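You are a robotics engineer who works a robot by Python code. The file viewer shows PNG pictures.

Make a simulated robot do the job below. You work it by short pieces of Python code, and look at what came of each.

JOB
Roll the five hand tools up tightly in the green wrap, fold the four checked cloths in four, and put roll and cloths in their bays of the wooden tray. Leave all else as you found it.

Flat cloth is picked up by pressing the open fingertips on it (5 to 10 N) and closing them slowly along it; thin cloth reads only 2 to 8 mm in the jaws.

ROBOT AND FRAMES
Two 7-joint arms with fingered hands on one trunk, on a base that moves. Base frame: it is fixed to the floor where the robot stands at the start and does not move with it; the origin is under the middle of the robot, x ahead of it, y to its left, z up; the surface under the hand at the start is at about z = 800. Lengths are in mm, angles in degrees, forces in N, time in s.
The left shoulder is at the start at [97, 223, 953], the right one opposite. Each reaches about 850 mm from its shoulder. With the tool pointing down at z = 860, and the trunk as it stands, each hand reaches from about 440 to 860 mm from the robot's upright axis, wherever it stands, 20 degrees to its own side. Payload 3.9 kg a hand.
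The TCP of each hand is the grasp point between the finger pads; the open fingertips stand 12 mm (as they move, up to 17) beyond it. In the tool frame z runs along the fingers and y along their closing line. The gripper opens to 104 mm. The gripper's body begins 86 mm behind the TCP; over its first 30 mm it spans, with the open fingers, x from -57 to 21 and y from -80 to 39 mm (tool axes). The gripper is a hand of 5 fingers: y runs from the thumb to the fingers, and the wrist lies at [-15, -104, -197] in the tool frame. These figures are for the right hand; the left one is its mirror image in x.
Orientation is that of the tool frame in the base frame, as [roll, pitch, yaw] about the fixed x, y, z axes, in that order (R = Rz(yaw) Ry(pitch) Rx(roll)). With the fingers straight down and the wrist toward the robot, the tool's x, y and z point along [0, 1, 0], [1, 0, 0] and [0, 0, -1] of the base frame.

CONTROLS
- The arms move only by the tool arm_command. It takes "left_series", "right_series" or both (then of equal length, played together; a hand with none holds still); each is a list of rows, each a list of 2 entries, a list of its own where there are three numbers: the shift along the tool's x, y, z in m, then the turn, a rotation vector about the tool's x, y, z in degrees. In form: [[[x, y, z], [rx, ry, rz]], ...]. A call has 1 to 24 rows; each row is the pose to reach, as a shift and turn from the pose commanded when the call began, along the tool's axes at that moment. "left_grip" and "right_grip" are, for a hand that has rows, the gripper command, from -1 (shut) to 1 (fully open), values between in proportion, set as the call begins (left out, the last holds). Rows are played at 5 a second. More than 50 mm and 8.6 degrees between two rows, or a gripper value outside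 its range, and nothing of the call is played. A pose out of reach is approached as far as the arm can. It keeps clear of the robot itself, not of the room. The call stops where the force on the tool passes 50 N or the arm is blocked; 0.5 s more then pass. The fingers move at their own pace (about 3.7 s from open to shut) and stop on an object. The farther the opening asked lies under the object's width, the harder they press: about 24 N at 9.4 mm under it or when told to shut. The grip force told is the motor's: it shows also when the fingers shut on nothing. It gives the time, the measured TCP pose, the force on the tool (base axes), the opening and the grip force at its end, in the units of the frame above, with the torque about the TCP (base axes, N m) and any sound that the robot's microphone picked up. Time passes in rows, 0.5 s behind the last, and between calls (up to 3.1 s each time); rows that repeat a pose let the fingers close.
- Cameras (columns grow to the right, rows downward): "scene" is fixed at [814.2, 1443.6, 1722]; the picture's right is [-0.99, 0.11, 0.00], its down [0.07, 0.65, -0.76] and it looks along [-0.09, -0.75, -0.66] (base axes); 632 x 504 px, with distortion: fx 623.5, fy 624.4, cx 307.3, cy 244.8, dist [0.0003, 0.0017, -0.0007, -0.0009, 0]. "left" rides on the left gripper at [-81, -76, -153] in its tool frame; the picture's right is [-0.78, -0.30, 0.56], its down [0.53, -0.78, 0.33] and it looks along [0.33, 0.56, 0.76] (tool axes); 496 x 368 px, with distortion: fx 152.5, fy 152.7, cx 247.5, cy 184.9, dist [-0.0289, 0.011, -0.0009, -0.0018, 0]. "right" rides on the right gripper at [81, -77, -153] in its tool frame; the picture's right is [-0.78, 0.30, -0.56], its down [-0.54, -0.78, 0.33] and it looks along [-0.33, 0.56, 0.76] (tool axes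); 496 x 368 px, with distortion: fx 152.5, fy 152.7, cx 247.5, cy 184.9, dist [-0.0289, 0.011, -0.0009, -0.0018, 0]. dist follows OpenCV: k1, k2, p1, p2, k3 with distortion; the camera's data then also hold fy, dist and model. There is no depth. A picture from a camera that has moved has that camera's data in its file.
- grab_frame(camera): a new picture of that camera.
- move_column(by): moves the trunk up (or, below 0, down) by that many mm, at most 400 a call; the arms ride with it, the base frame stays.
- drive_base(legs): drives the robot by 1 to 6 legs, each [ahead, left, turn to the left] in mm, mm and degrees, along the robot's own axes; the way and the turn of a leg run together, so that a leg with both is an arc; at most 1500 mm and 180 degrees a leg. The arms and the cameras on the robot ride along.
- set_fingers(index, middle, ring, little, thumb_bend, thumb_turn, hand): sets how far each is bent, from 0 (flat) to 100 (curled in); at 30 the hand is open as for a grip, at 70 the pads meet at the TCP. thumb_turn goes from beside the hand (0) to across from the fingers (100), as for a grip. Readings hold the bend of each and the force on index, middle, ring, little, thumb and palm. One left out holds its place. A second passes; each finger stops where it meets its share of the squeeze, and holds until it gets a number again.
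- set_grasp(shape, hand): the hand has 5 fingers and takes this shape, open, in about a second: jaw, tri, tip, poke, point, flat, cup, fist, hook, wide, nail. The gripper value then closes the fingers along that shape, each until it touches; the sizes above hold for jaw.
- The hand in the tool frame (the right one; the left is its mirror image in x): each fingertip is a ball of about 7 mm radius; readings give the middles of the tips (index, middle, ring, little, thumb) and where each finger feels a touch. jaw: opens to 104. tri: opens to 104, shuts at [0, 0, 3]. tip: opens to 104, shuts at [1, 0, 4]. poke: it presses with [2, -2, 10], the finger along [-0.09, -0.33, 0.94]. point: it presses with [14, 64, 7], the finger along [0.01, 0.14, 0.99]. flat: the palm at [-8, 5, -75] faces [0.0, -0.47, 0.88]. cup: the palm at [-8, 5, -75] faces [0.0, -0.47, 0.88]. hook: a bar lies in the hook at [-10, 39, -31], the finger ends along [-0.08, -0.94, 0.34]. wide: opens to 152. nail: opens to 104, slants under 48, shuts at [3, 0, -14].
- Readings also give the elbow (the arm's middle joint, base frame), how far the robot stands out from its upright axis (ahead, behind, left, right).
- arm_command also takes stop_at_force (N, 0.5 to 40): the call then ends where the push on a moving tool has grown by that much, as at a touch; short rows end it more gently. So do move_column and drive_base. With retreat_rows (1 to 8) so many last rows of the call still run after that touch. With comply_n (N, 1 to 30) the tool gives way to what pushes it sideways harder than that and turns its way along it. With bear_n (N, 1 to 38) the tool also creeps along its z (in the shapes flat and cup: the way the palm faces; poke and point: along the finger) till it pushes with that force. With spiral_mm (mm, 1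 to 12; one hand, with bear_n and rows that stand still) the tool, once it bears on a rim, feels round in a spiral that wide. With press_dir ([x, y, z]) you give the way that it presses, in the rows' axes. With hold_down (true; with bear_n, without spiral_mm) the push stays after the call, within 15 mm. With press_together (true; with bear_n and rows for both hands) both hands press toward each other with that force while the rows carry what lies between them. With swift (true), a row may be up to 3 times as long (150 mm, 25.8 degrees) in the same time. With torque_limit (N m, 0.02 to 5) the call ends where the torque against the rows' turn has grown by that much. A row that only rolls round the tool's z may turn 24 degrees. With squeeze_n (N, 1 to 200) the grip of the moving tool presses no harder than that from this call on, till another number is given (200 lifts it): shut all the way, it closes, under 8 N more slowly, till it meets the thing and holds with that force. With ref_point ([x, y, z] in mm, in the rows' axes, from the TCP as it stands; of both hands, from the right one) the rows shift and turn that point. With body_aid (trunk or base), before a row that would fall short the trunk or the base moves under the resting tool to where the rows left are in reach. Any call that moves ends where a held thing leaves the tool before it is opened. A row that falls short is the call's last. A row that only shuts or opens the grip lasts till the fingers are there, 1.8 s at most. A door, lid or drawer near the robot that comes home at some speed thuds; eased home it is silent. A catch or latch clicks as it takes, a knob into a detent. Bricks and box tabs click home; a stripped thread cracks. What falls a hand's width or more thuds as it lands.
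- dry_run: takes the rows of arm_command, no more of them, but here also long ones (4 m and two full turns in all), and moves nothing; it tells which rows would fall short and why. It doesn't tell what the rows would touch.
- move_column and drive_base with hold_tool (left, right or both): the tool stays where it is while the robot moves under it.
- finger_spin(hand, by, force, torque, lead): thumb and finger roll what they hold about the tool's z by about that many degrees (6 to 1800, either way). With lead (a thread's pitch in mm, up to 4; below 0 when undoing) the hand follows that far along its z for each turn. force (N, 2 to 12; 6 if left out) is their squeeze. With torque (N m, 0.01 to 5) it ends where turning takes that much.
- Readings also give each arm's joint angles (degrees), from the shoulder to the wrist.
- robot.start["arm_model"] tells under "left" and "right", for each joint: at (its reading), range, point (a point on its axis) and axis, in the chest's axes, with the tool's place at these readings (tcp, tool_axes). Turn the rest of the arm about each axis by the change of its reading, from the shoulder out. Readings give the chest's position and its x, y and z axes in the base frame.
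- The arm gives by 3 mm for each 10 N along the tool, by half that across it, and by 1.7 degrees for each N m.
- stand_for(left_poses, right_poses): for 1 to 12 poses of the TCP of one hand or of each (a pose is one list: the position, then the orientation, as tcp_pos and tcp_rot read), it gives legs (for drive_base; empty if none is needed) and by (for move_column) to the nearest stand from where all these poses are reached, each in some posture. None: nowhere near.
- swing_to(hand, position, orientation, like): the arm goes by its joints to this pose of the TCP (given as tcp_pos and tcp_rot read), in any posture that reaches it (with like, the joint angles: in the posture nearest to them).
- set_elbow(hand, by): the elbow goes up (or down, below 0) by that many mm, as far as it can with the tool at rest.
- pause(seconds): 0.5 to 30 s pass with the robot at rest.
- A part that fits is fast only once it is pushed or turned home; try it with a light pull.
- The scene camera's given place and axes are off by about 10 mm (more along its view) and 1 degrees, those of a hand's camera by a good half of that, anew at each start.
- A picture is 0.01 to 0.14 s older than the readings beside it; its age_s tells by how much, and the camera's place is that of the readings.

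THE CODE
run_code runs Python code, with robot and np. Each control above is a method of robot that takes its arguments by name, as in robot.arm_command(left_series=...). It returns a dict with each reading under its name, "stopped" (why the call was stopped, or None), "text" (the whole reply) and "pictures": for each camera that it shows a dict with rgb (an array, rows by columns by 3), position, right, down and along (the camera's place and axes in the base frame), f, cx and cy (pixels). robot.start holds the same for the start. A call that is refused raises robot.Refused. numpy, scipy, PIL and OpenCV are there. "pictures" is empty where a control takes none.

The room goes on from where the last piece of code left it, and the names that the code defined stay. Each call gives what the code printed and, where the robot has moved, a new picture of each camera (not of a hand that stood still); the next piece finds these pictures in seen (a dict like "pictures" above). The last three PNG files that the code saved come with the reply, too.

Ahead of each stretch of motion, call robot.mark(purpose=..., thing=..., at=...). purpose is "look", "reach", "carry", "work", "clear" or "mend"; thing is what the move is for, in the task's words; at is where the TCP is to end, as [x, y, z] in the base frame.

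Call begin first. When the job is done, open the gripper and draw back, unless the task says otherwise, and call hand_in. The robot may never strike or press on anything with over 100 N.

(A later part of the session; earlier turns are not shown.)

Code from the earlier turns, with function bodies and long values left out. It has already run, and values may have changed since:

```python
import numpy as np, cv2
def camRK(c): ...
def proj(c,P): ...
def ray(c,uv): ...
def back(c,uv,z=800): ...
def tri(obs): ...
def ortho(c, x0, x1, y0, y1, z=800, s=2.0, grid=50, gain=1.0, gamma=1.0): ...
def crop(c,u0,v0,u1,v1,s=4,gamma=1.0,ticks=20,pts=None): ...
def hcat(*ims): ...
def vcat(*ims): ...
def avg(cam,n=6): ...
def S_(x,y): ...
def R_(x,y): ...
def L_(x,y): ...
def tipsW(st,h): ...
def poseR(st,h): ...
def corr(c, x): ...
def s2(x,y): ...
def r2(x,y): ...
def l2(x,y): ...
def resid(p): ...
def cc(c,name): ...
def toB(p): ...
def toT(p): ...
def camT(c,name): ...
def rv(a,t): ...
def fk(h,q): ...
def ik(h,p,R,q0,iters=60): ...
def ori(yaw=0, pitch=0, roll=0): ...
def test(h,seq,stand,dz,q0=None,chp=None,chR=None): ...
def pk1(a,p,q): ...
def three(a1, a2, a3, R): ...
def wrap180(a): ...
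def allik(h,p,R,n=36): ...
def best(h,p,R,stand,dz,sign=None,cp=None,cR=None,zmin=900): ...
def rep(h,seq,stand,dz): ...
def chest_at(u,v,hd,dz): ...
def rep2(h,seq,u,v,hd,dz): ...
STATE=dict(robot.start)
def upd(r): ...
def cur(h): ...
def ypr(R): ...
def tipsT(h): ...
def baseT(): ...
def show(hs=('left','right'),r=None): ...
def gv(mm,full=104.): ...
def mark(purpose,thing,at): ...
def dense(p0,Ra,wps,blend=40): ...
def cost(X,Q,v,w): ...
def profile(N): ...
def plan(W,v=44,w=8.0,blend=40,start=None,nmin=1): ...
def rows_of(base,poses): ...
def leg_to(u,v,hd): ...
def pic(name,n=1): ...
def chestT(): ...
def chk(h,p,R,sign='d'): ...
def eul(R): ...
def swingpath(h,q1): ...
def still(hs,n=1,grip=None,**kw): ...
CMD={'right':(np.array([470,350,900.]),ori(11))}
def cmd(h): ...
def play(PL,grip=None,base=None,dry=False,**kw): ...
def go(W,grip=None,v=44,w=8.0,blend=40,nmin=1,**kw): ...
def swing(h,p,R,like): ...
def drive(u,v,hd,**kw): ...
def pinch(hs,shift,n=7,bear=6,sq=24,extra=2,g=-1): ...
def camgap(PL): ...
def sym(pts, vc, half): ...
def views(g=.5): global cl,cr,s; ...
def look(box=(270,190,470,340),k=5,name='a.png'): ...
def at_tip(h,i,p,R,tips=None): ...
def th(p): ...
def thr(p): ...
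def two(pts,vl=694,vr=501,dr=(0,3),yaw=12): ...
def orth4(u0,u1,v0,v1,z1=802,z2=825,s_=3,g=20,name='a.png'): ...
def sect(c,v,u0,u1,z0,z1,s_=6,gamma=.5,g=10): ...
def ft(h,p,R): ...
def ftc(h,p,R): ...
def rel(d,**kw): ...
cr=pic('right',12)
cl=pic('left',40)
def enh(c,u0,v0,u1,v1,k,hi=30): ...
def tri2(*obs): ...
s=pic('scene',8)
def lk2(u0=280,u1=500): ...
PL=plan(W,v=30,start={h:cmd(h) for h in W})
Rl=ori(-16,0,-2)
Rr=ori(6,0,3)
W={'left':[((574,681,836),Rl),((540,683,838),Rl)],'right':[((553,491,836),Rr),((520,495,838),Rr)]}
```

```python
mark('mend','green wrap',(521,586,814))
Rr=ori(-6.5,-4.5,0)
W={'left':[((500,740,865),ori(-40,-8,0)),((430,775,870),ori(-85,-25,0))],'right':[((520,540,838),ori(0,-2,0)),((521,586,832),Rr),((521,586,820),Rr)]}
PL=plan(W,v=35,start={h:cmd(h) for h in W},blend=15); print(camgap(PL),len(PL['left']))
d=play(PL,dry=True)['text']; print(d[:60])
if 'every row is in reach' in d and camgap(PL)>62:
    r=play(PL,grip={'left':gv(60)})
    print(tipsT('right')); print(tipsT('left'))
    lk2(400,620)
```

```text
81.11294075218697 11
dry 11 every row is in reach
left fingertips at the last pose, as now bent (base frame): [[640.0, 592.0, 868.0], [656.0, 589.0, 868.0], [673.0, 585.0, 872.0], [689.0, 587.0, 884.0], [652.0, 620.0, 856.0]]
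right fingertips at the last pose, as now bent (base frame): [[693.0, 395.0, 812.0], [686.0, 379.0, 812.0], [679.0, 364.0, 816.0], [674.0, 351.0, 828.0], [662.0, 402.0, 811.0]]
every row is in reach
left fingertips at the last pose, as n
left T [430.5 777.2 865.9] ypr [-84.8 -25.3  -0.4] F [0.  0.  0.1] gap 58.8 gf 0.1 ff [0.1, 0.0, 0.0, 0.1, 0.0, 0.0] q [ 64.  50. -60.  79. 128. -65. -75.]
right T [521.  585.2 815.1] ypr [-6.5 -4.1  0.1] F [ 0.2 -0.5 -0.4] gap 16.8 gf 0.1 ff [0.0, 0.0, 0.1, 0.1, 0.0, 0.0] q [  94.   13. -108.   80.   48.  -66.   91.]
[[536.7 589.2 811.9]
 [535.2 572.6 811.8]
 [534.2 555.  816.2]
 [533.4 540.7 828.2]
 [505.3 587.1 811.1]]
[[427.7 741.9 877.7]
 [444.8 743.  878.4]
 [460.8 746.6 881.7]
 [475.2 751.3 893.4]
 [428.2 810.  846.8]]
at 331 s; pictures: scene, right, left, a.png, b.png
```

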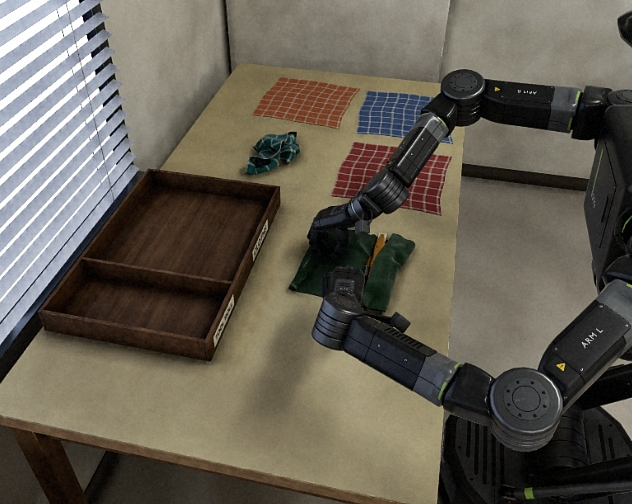

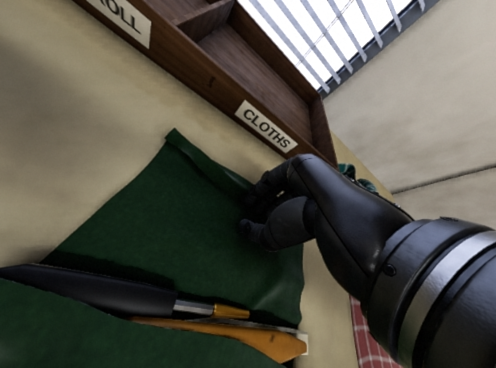

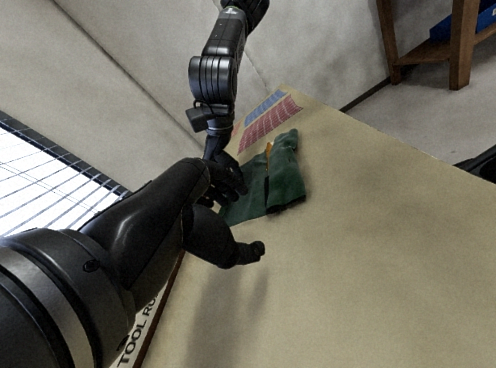

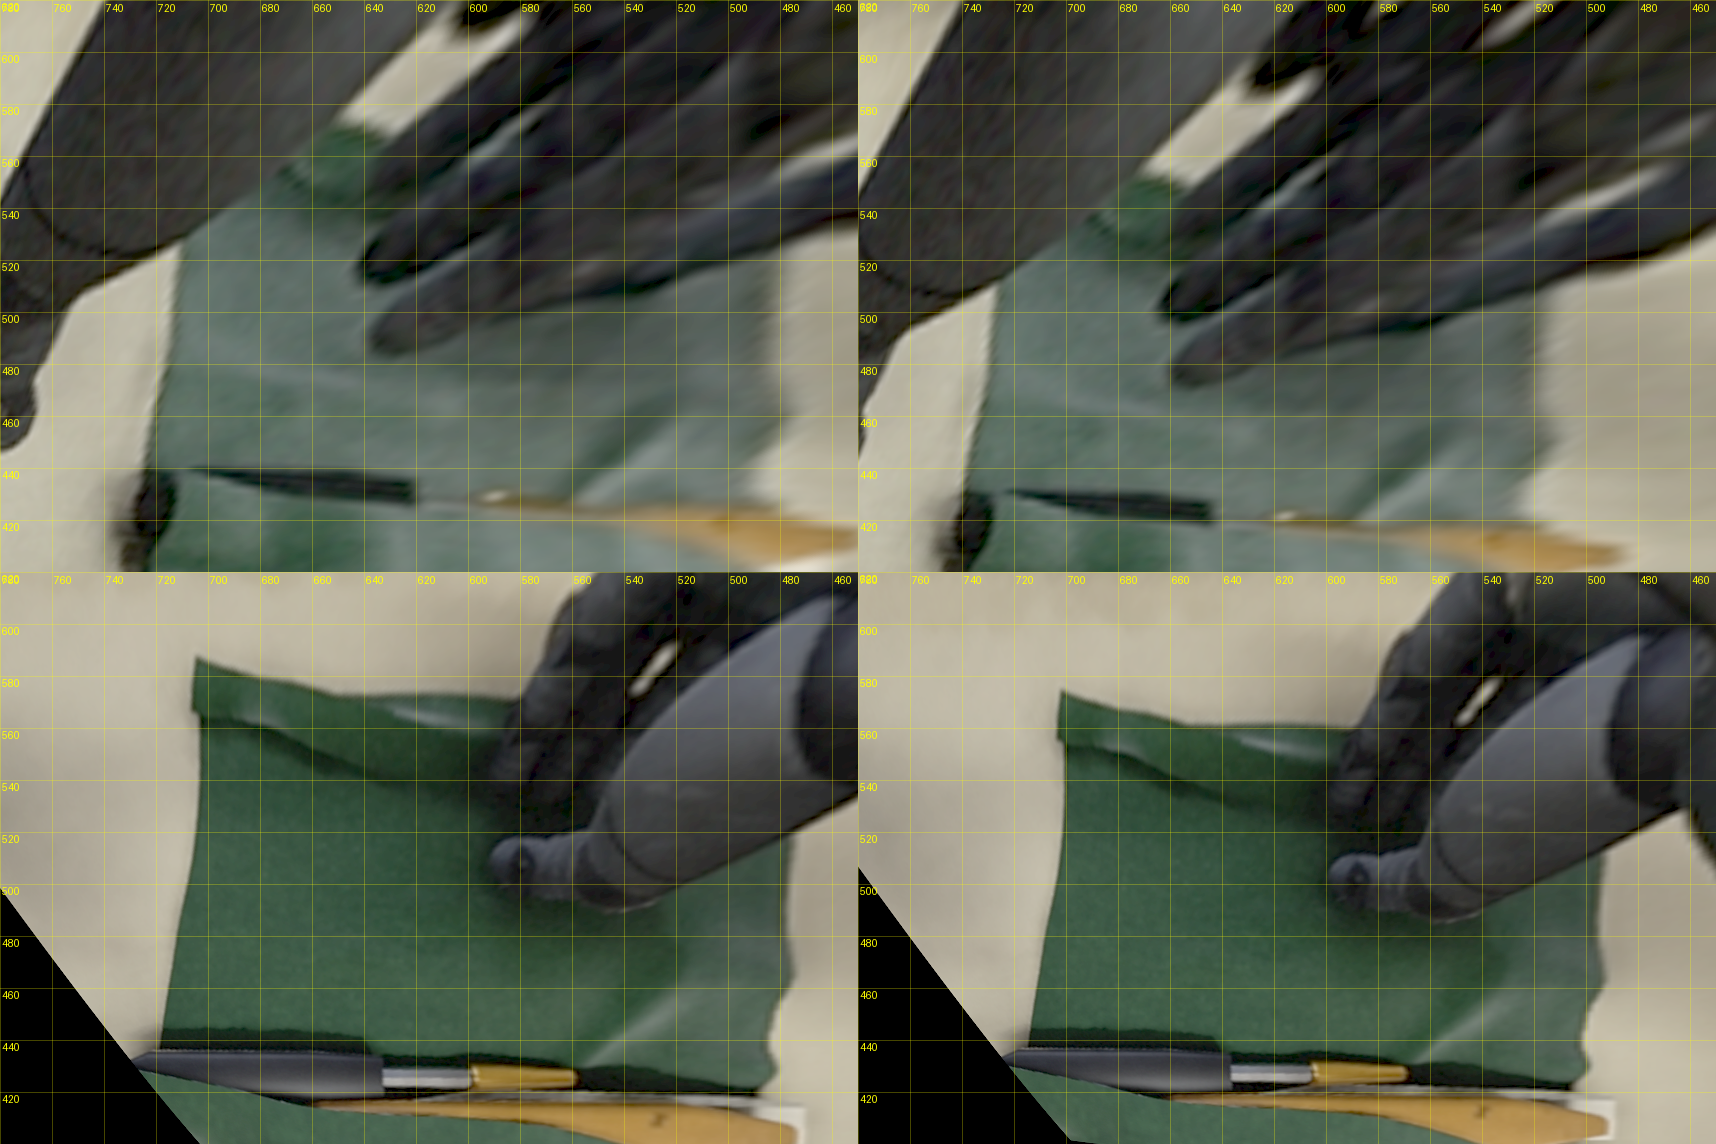

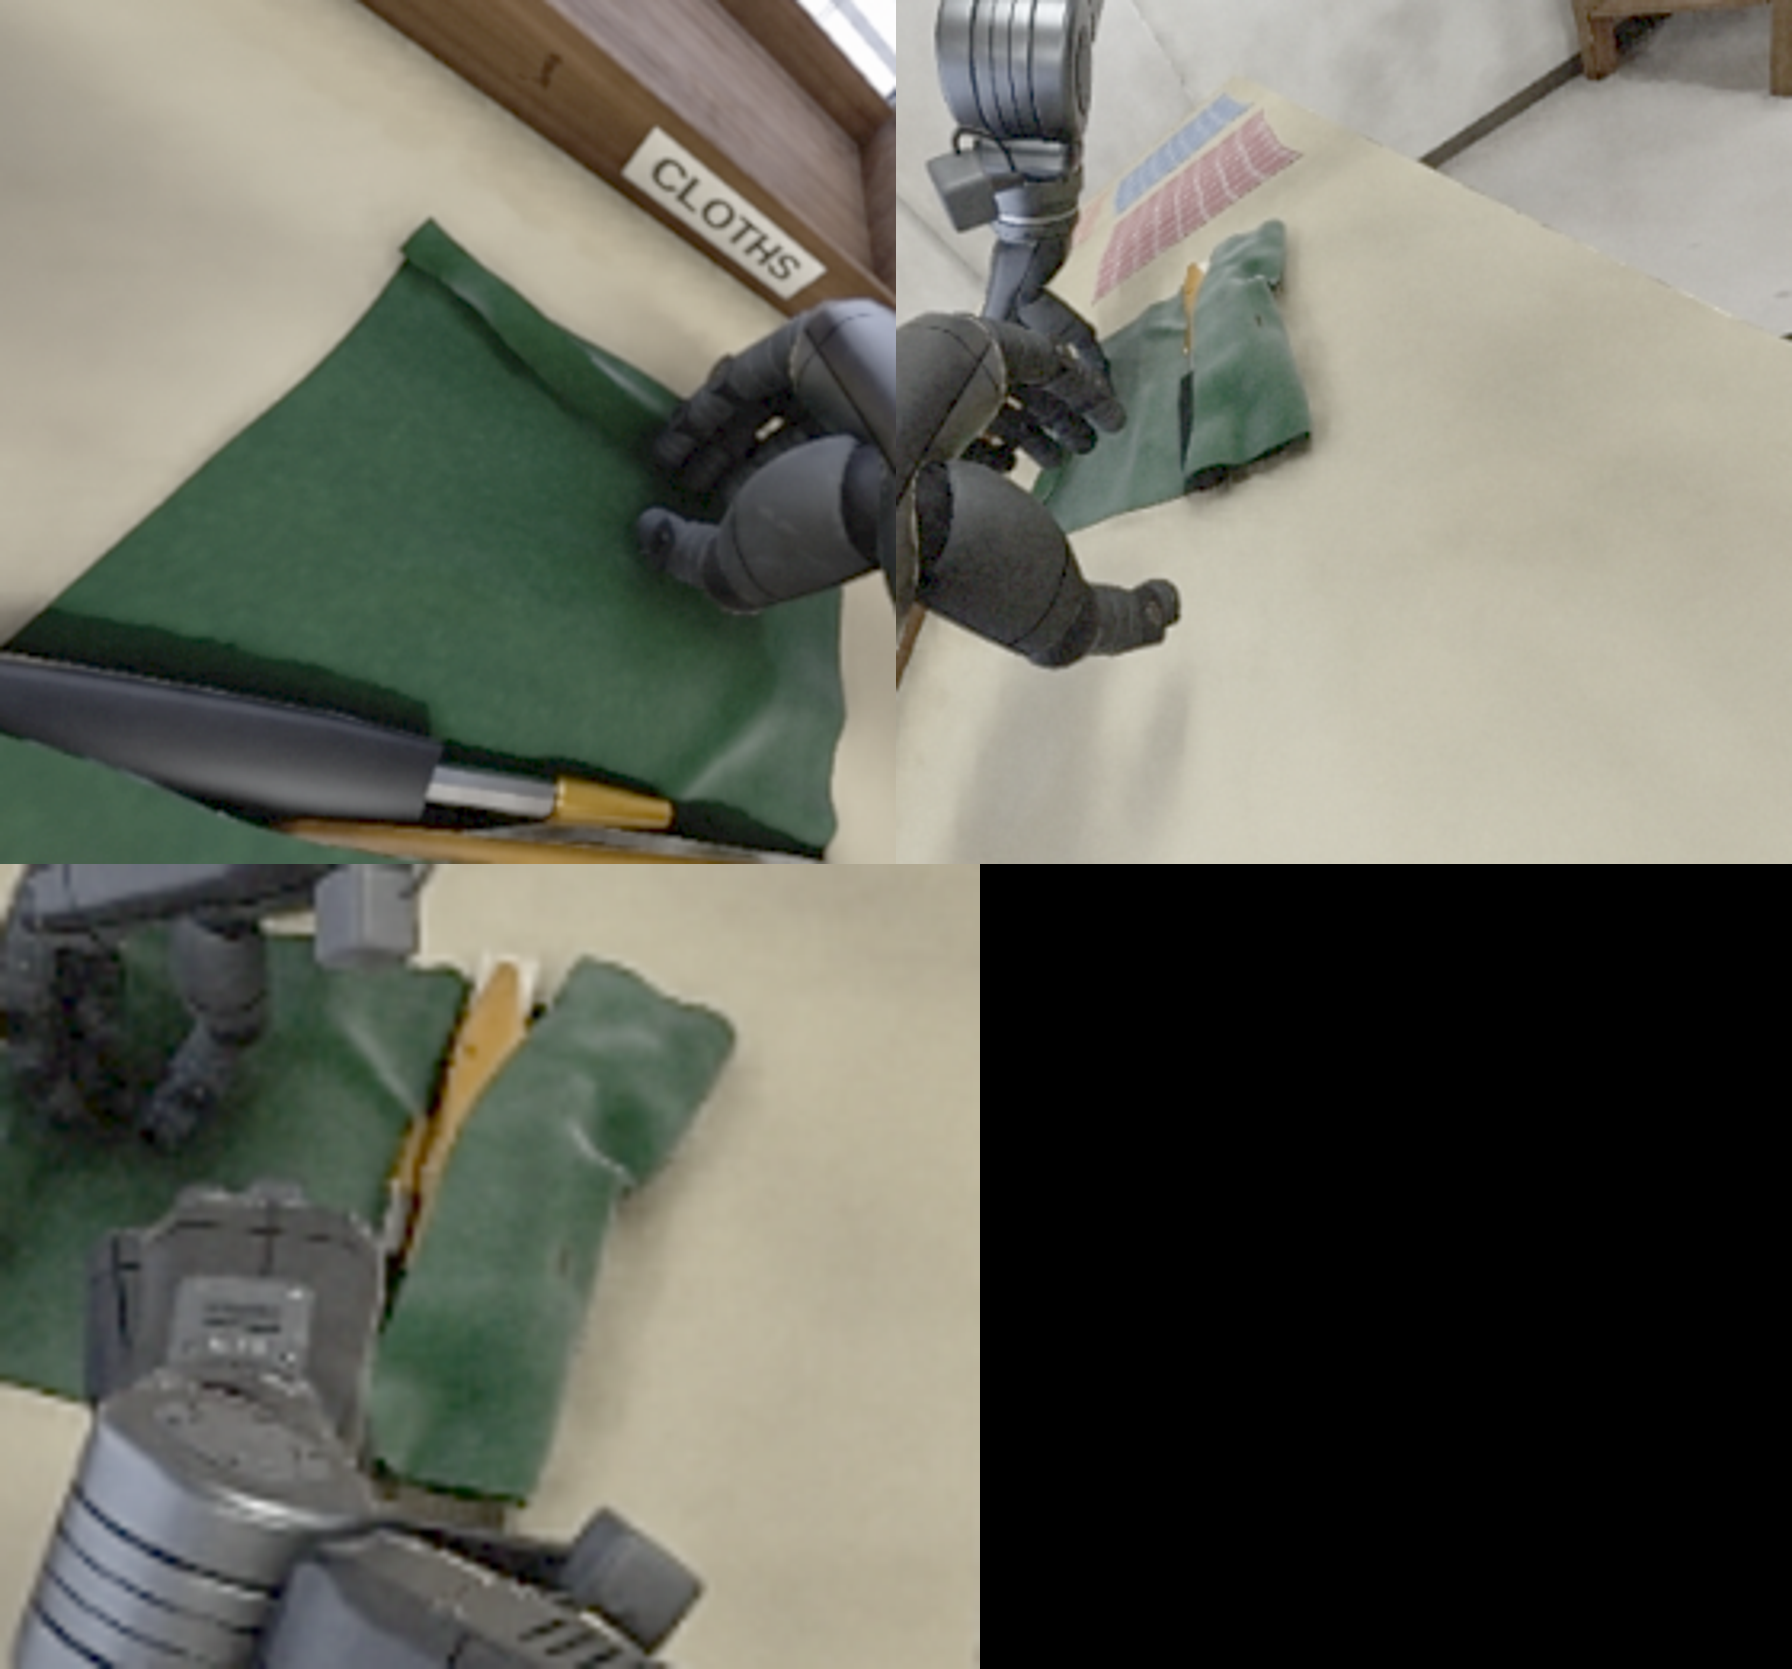

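```python
r=still(('right',),3,bear_n=5); CMD.pop('right',None)
print(tipsT('right'))
p0,R0_=cur('right'); th=tipsT('right')[4]
n=13; PLr=[]
for i in range(n+1):
    f=min(1,(i+1)/n)
    R=ori(-6.5,-4.1+3.0*f,0)
    tip=np.array([0.3,-15.6-36*f,3.0])
    PLr.append((th-R@tip,R))
r=play({'right':PLr},grip={'right':gv(89)},bear_n=5)
print(tipsT('right'))
lk2(420,640)
```

```text
right T [521.1 585.8 813.8] ypr [-6.5 -4.1  0.1] F [-1.6 -0.7  7.3] gap 14.3 gf 0.0 ff [0.0, 0.0, 0.0, 0.0, 1.2, 0.0] q [  93.   12. -108.   80.   47.  -66.   90.]
[[536.8 589.7 810.6]
 [535.3 573.2 810.5]
 [534.3 555.6 814.9]
 [533.5 541.3 826.9]
 [505.2 586.  809.4]]
right T [556.3 580.1 811.8] ypr [-6.2 -0.8 -0.2] F [-0.9 -0.3  3.3] gap 88.2 gf 0.0 ff [0.1, 0.0, 0.0, 0.0, 0.1, 0.0] q [  92.   10. -105.   67.   54.  -62.   79.]
[[607.6 579.8 808.5]
 [607.3 563.7 809.5]
 [604.7 547.2 812.9]
 [602.4 532.1 828.3]
 [504.4 586.1 808.6]]
at 335 s; pictures: scene, right, a.png, b.png
```

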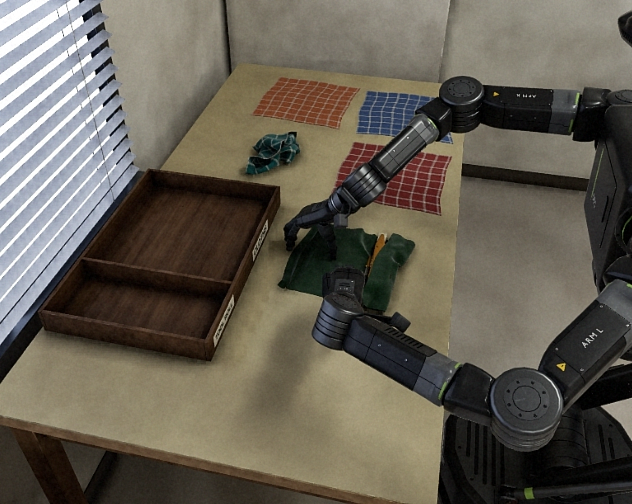

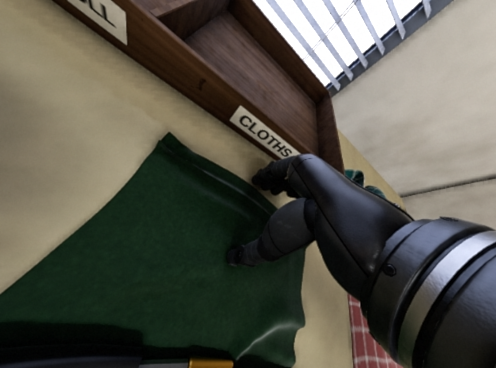

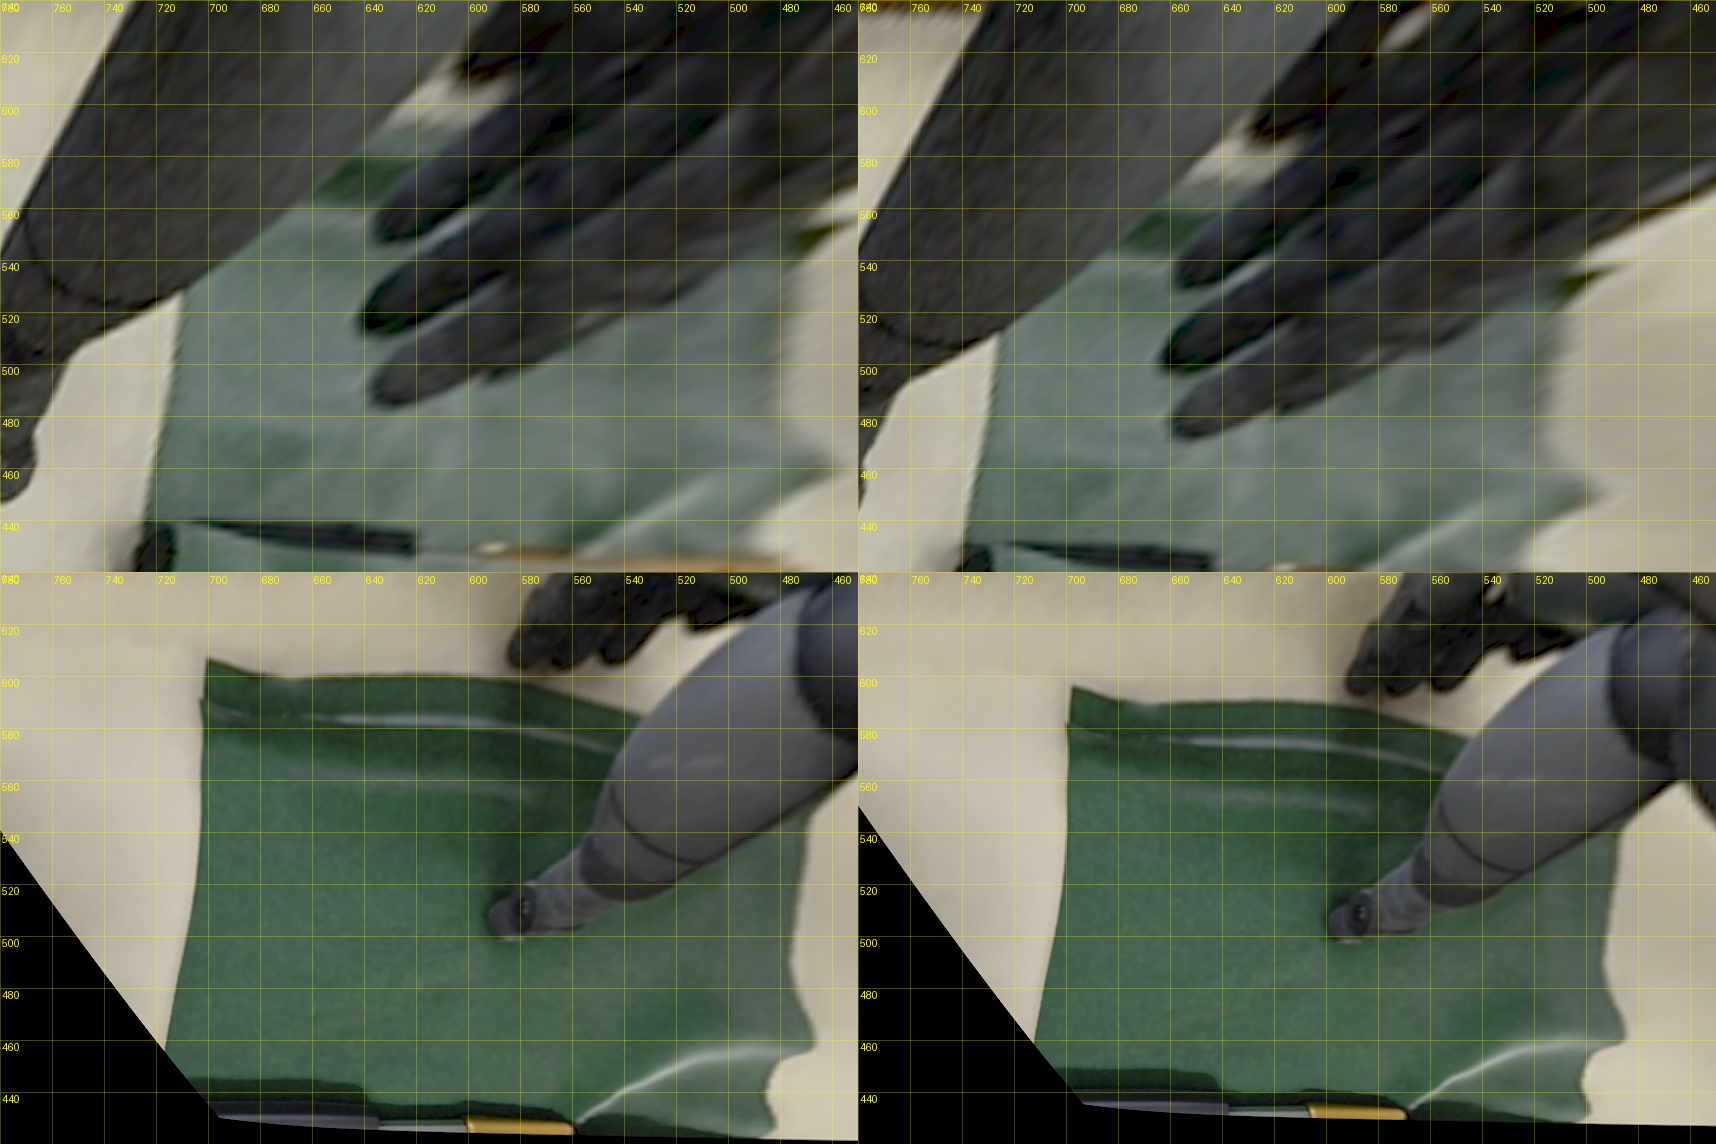

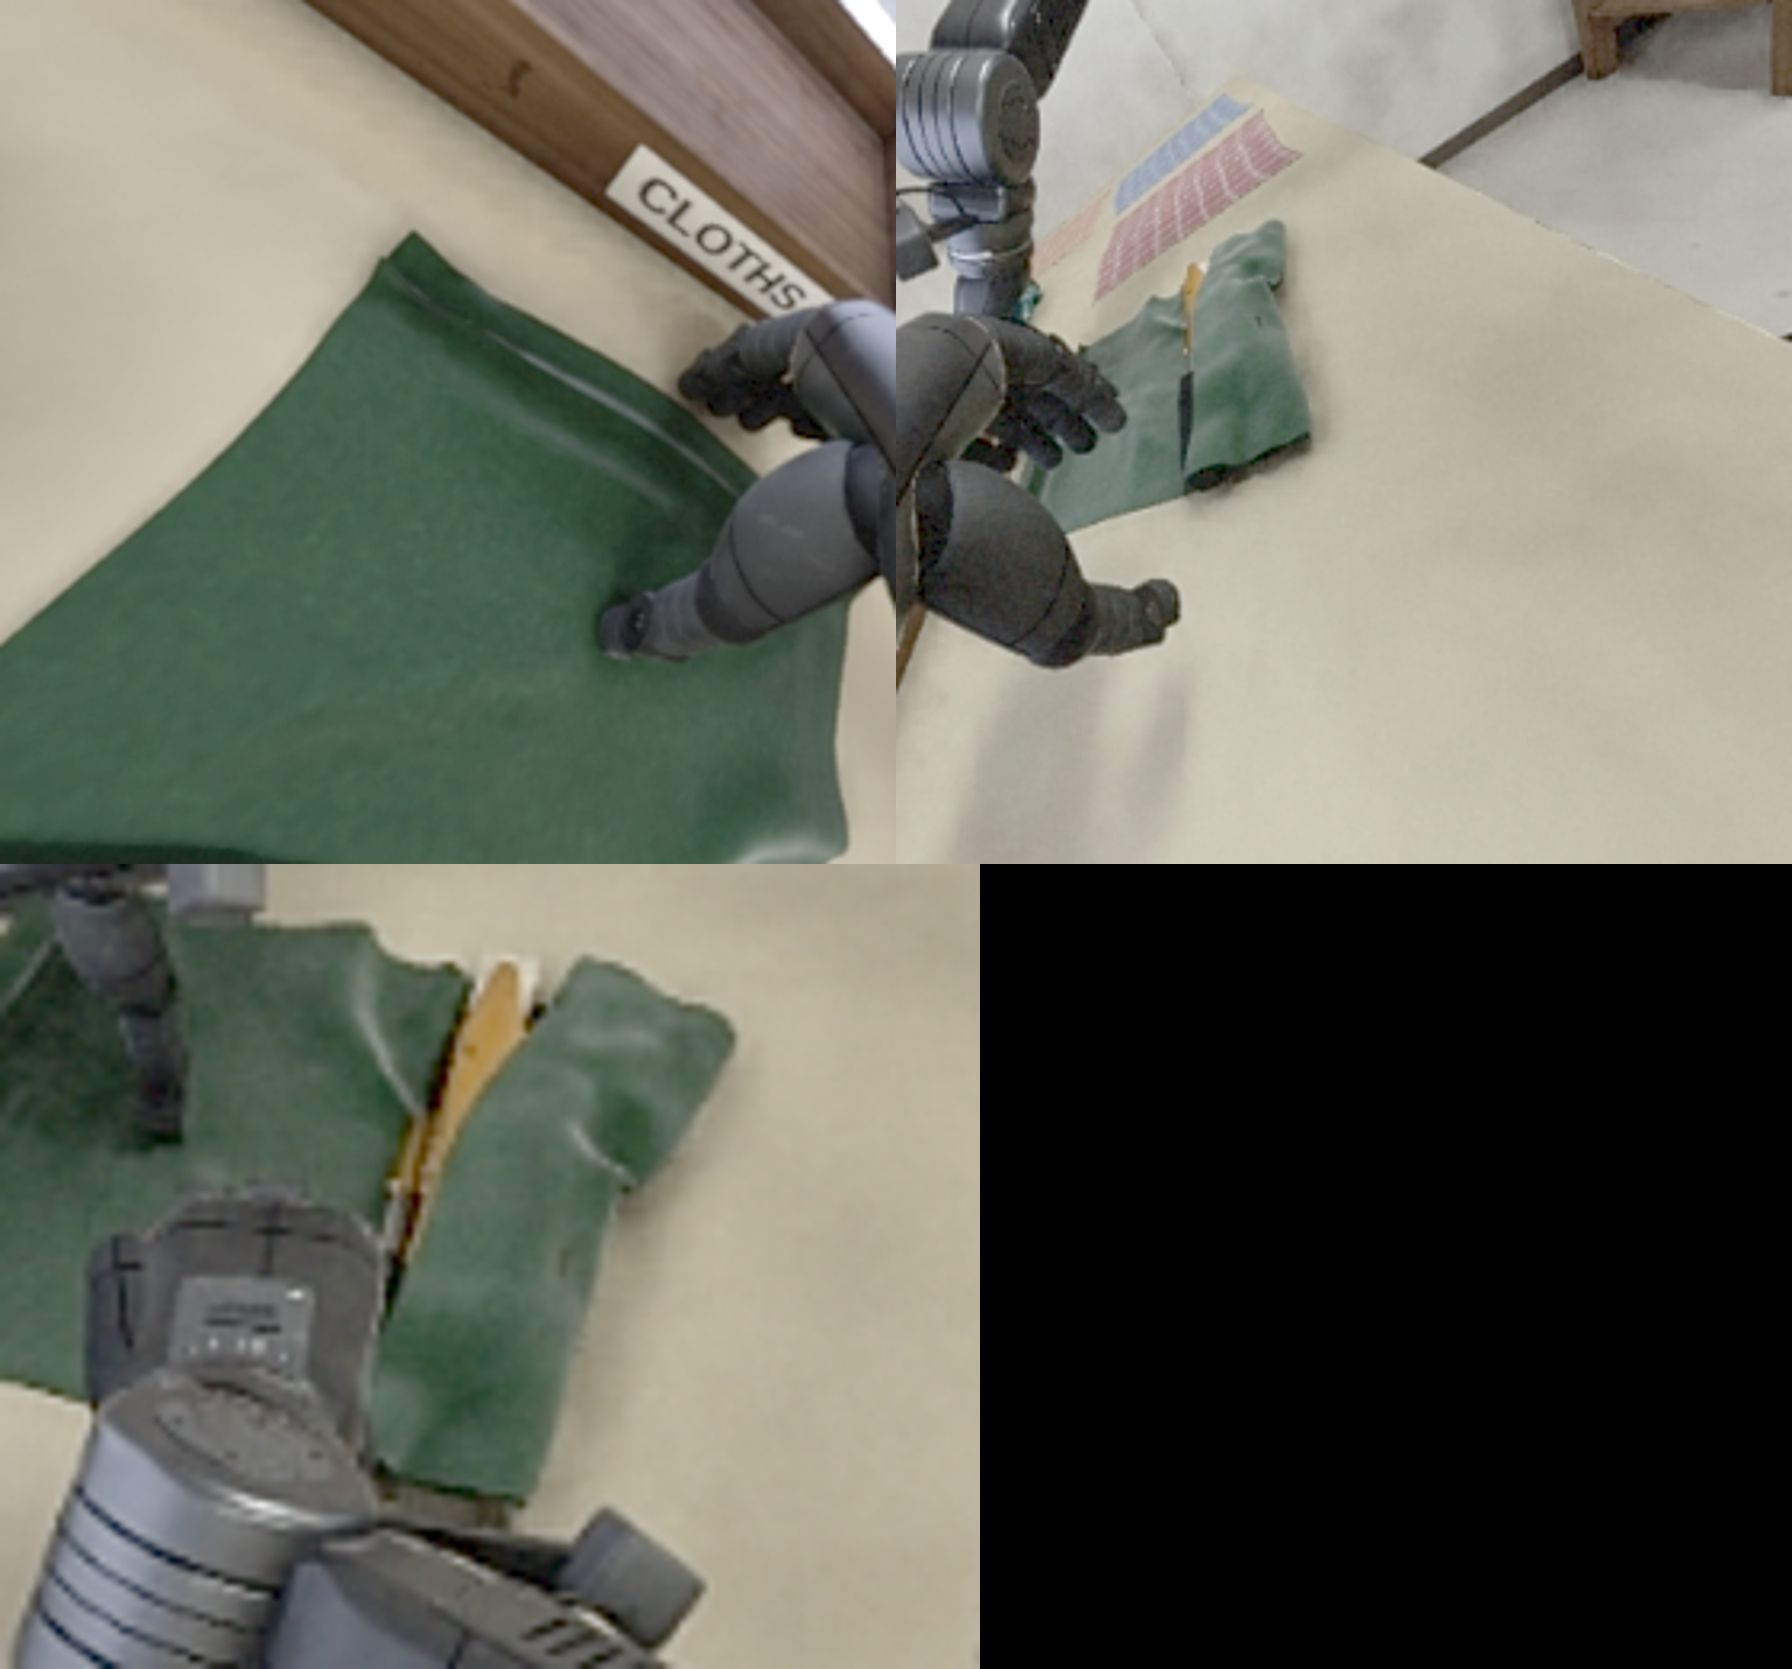

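```python
mark('mend','green wrap',(400,440,866))
W={'right':[((556,578,850),ori(-4,-2,0)),((480,490,880),ori(35,-10,0)),((400,440,868),ori(85,-25,0))]}
PL=plan(W,v=38,start={h:cmd(h) for h in W},blend=25); print(len(PL['right']))
d=play(PL,dry=True)['text']; print(d[:60])
if 'every row is in reach' in d:
    r=play(PL,grip={'right':gv(60)})
    print(tipsT('right'))
    views()
    vcat(hcat(crop(cr,150,100,330,270,s=5,gamma=.5,ticks=20),crop(cl,190,100,370,270,s=5,gamma=.45,ticks=20)),crop(s,265,210,440,330,s=7,gamma=.5,ticks=0)).save('b.png')
```

```text
14
dry 14 every row is in reach
right fingertips at the last pose, as now bent (base frame): [[529.0, 342.0, 883.0], [545.0, 335.0, 884.0], [560.0, 328.0, 887.0], [571.0, 315.0, 901.0], [498.0, 253.0, 840.0]]
every row is in reach
right fingertips at the last pose, as 
right T [399.5 440.2 864.2] ypr [ 84.8 -25.1  -0.6] F [-0.2 -0.2 -0.8] gap 60.9 gf 0.1 ff [0.0, 0.0, 0.0, 0.1, 0.0, 0.1] q [ 76.  57. -83.  90. 141. -51. -79.]
[[396.6 475.7 876.5]
 [413.3 474.2 876.3]
 [429.9 471.5 880.8]
 [444.1 464.4 890.3]
 [396.2 407.4 845.2]]
at 340 s; pictures: scene, right, b.png
```

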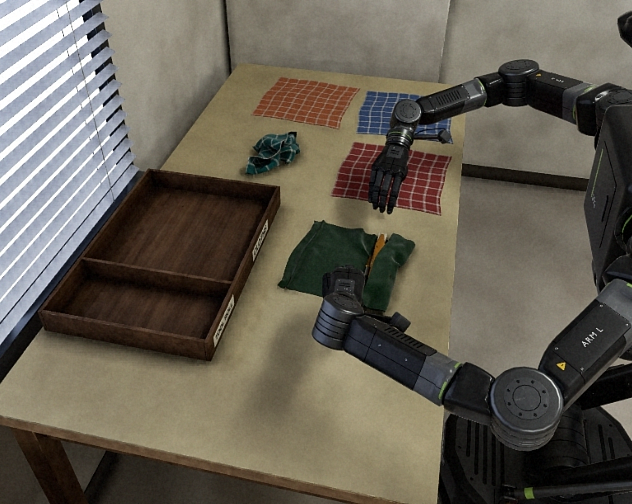

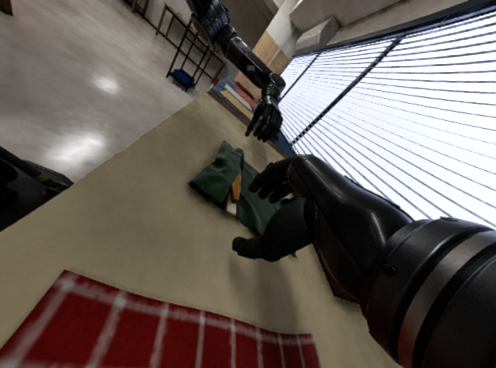

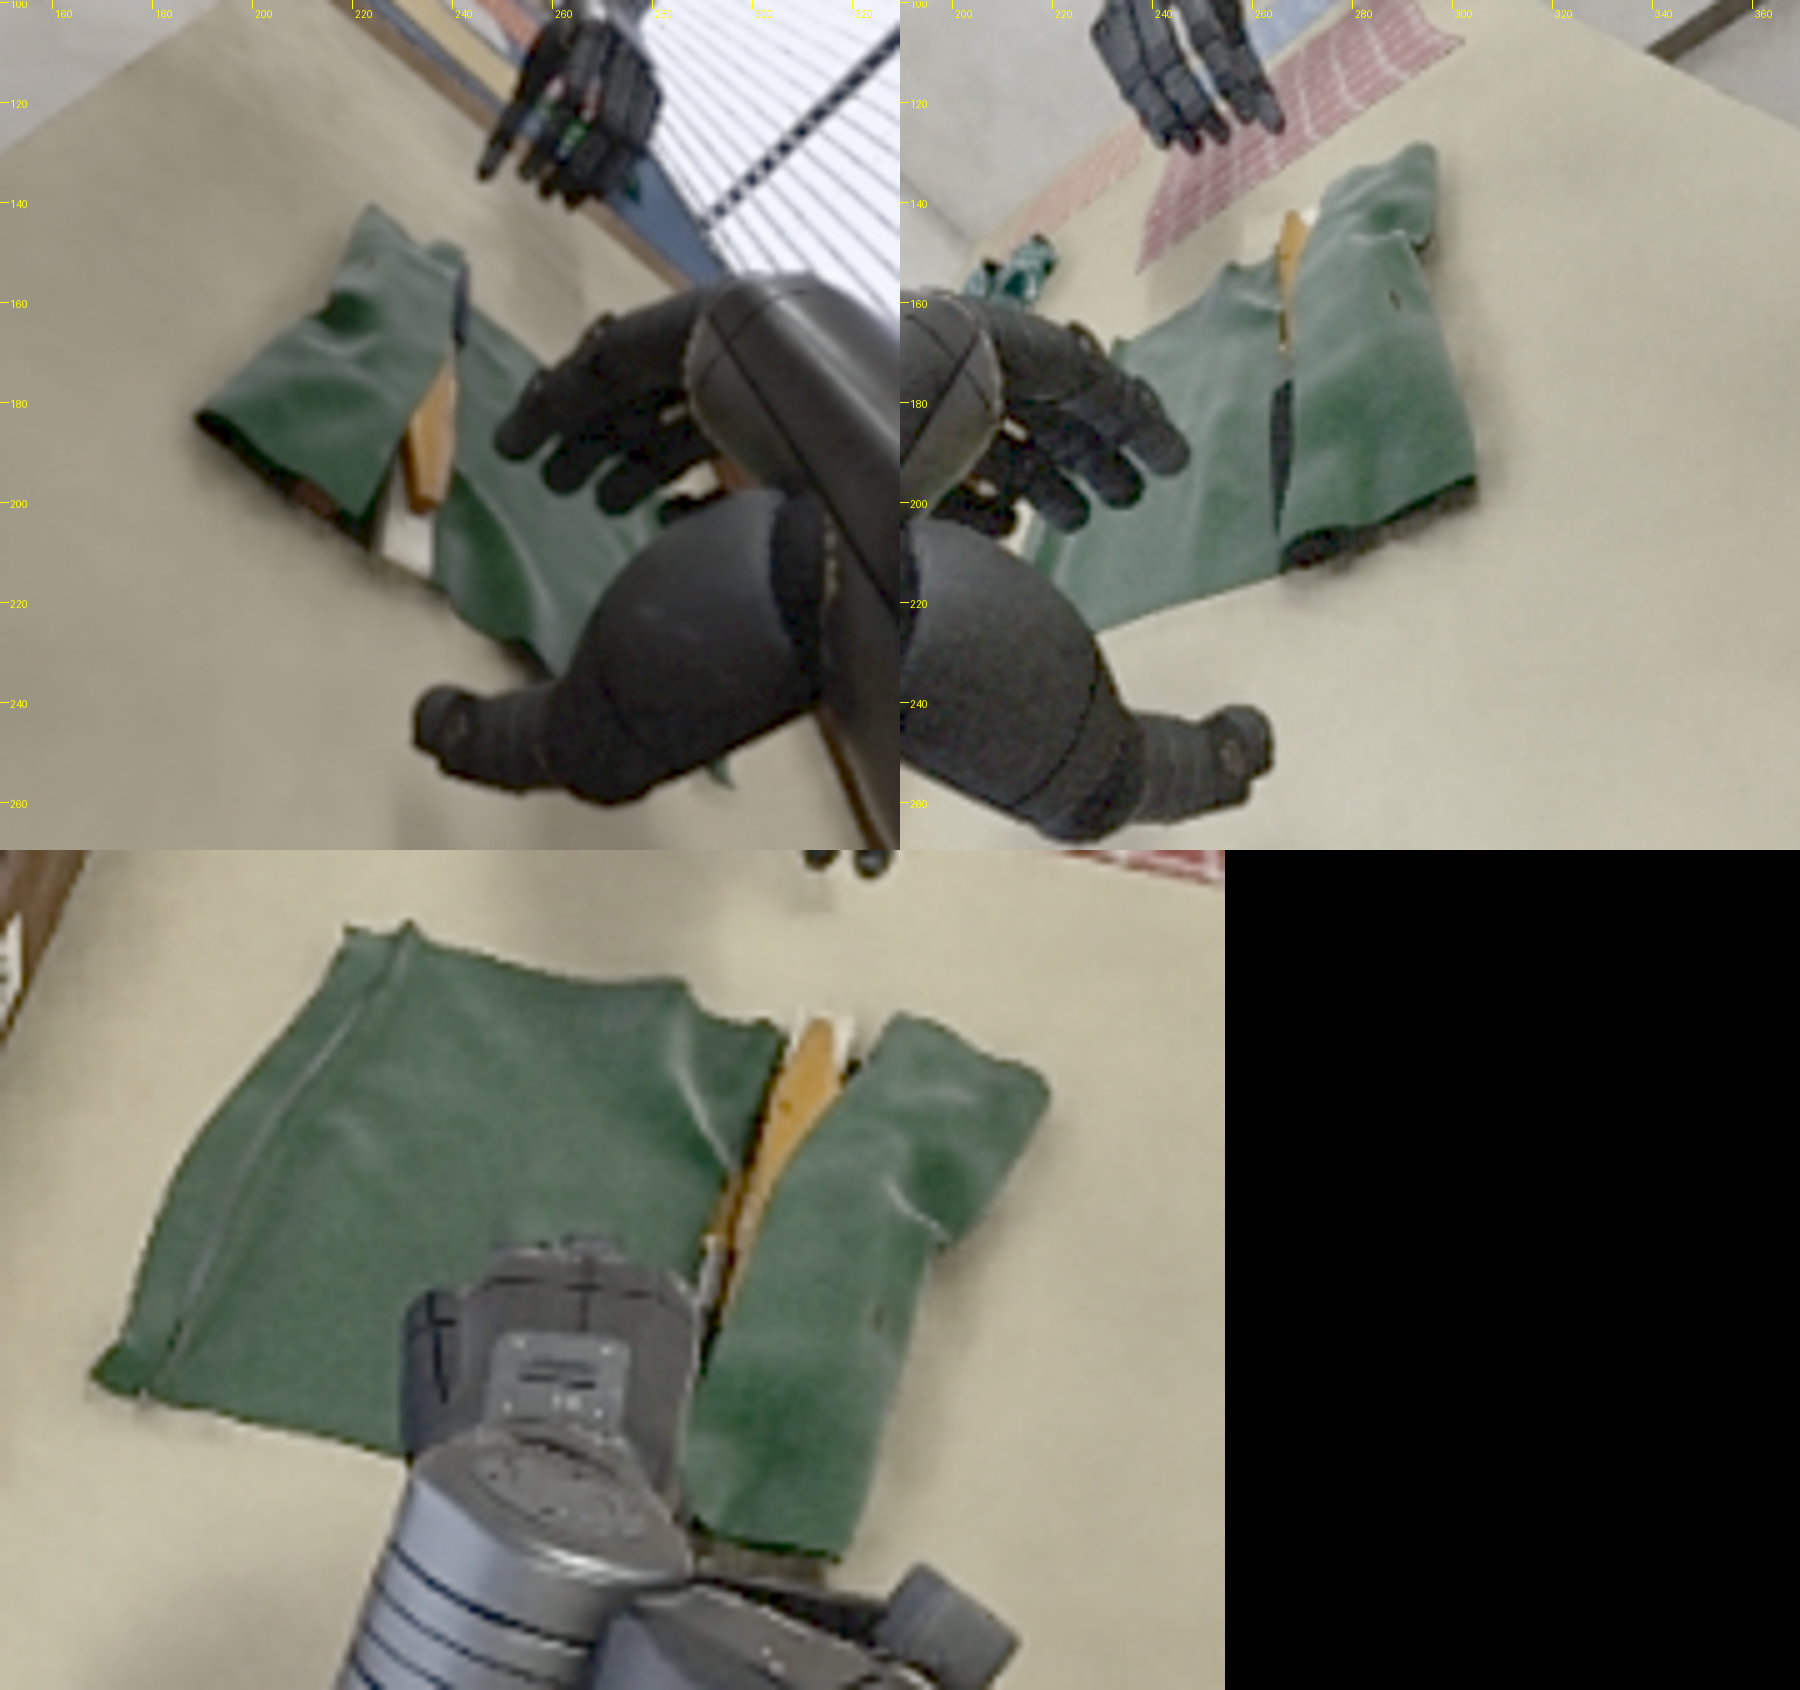

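```python
cr=pic('right',8); cl=pic('left',8)
vcat(hcat(sect(cr,490,310,450,790,850,s_=6,gamma=.4,g=10),sect(cr,503,310,450,790,850,s_=6,gamma=.4,g=10)),
     hcat(sect(cl,728,340,480,790,850,s_=6,gamma=.4,g=10),sect(cl,720,340,480,790,850,s_=6,gamma=.4,g=10)),
     hcat(crop(cr,180,160,260,225,s=10.5,gamma=.35,ticks=10),crop(cl,245,170,325,235,s=10.5,gamma=.35,ticks=10))).save('a.png')
```

```text
at 340 s; pictures: a.png
```

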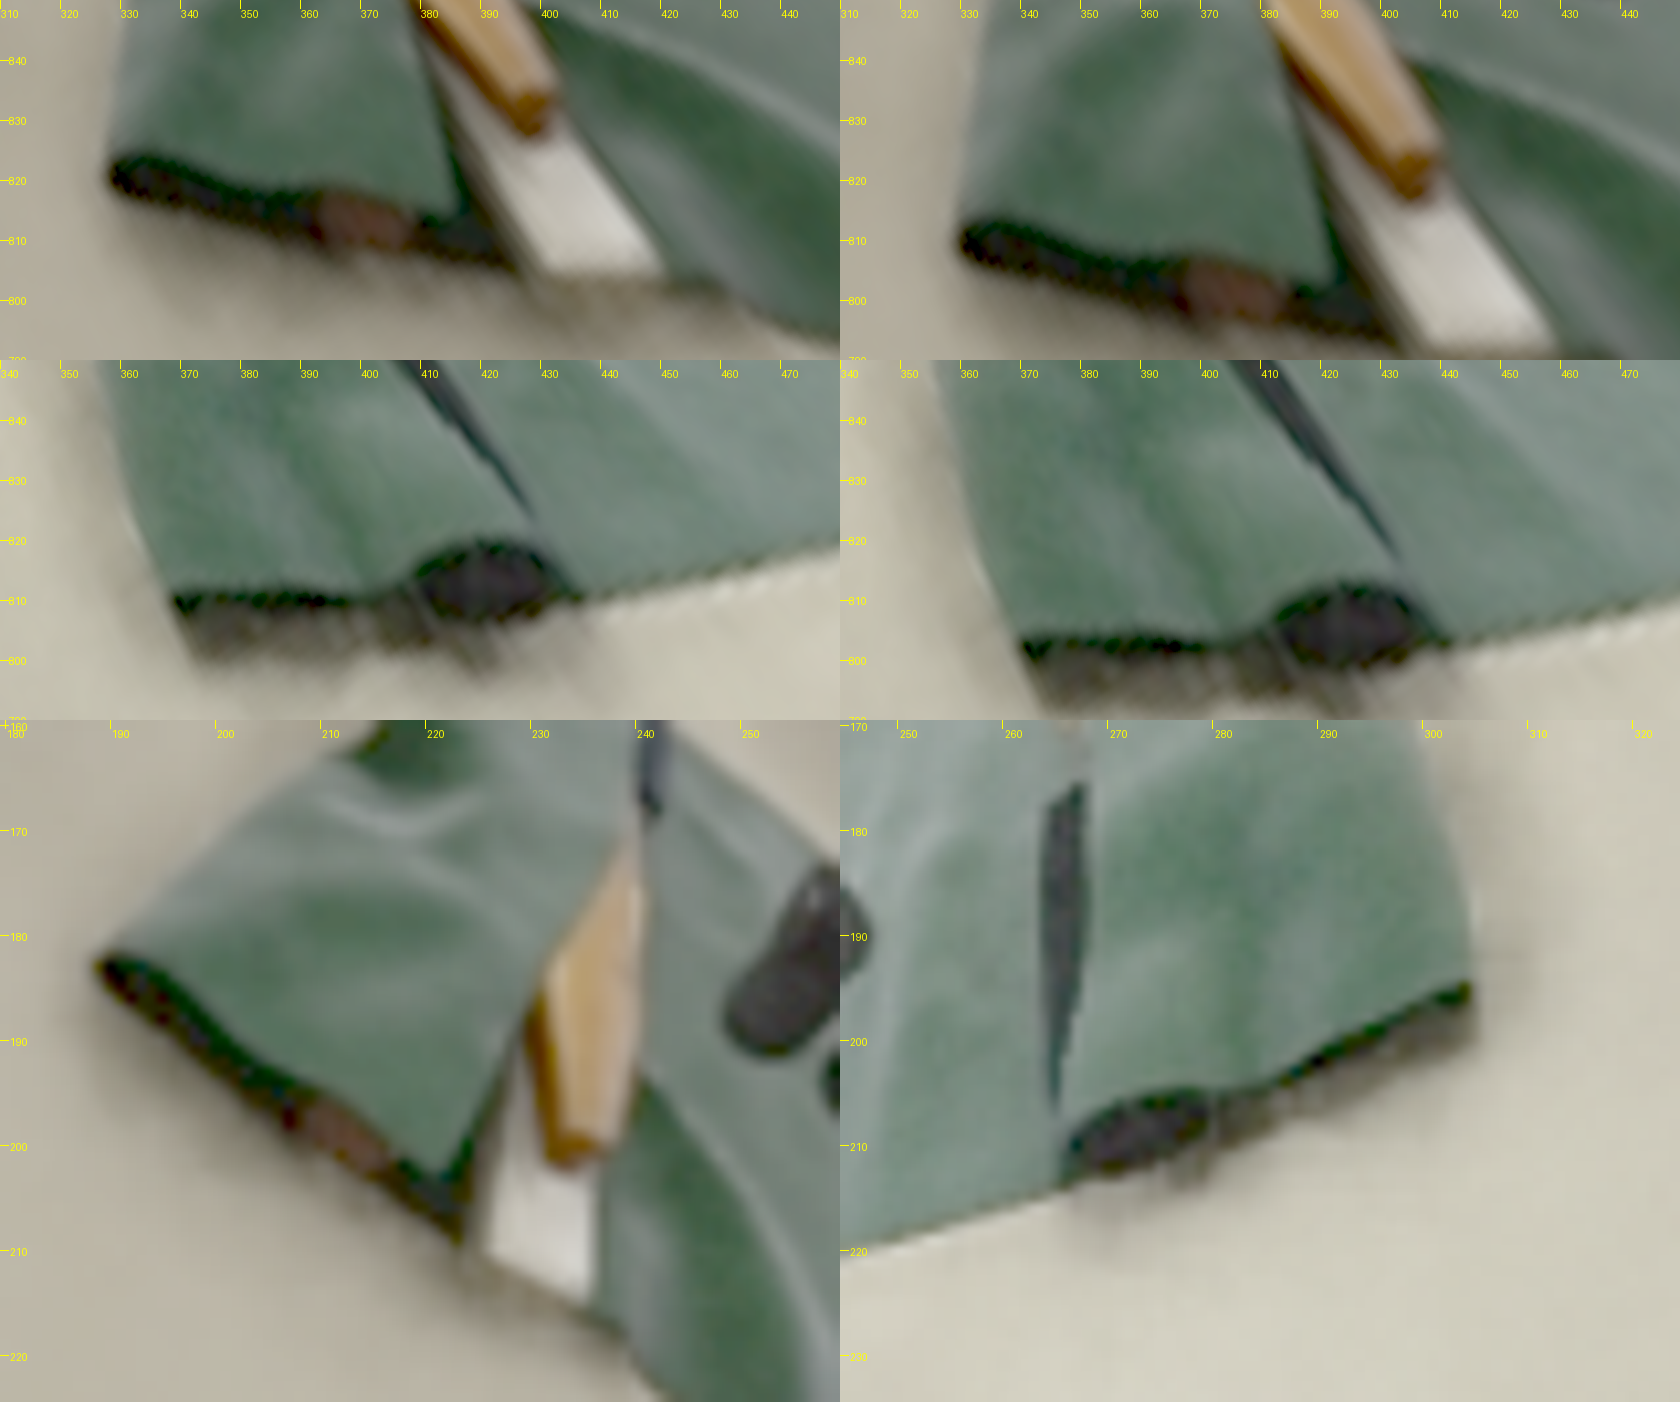

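```python
def thp(h,p,R,op):
    tip=np.array([0.3 if h=='right' else -0.3,-(op/2+8),3.0])
    return (np.array(p,float)-R@tip,R)
mark('mend','hand tools',(408,490,828))
RL=ori(-90,-33,0); RR=ori(90,-33,0)
W={'left':[thp('left',(424,752,819),RL,36)],'right':[thp('right',(408,460,819),RR,36)]}
PL=plan(W,v=18,start={h:cmd(h) for h in W},nmin=5); print(camgap(PL),len(PL['left']))
d=play(PL,dry=True)['text']; print(d[:60])
if 'every row is in reach' in d:
    r=play(PL,grip={'left':gv(36),'right':gv(36)})
    print(tipsT('left')); print(tipsT('right'))
def lk3():
    views()
    vcat(hcat(crop(cr,150,110,330,280,s=5,gamma=.45,ticks=0),crop(cl,166,110,346,280,s=5,gamma=.4,ticks=0)),crop(s,265,195,440,345,s=6,gamma=.5,ticks=0)).save('b.png')
lk3()
```

```text
546.8674880817526 5
dry 5 every row is in reach
left fingertips at the last pose, as now bent (base frame): [[614.0, 537.0, 848.0], [630.0, 532.0, 848.0], [647.0, 528.0, 851.0], [662.0, 529.0, 863.0], [639.0, 595.0, 808.0]]
right fingertips at the last pose, as now bent (base frame): [[541.0, 364.0, 849.0], [557.0, 359.0, 849.0], [573.0, 352.0, 853.0], [584.0, 341.0, 861.0], [527.0, 302.0, 809.0]]
every row is in reach
left fingertips at the last pose, as n
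left T [424.9 733.1 831.5] ypr [-90.1 -33.    0. ] F [-0.3  0.4  0.4] gap 34.3 gf 0.0 ff [0.0, 0.0, 0.1, 0.0, 0.0, 0.1] q [ 58.  42. -58.  73. 133. -67. -85.]
right T [407.7 479.9 832.5] ypr [ 89.8 -33.   -0.4] F [-0.3 -0.2 -0.9] gap 35.7 gf 0.0 ff [0.0, 0.0, 0.0, 0.0, 0.0, 0.1] q [ 64.  47. -73.  80. 143. -57. -89.]
[[418.4 710.  842.1]
 [435.4 709.8 842.2]
 [452.9 711.4 845.9]
 [466.3 716.  856.7]
 [425.1 753.  815.6]]
[[401.8 503.3 842.8]
 [419.3 503.2 843. ]
 [436.1 502.  846.8]
 [450.3 495.7 857.8]
 [407.7 459.9 815.4]]
at 341 s; pictures: scene, right, left, b.png
```

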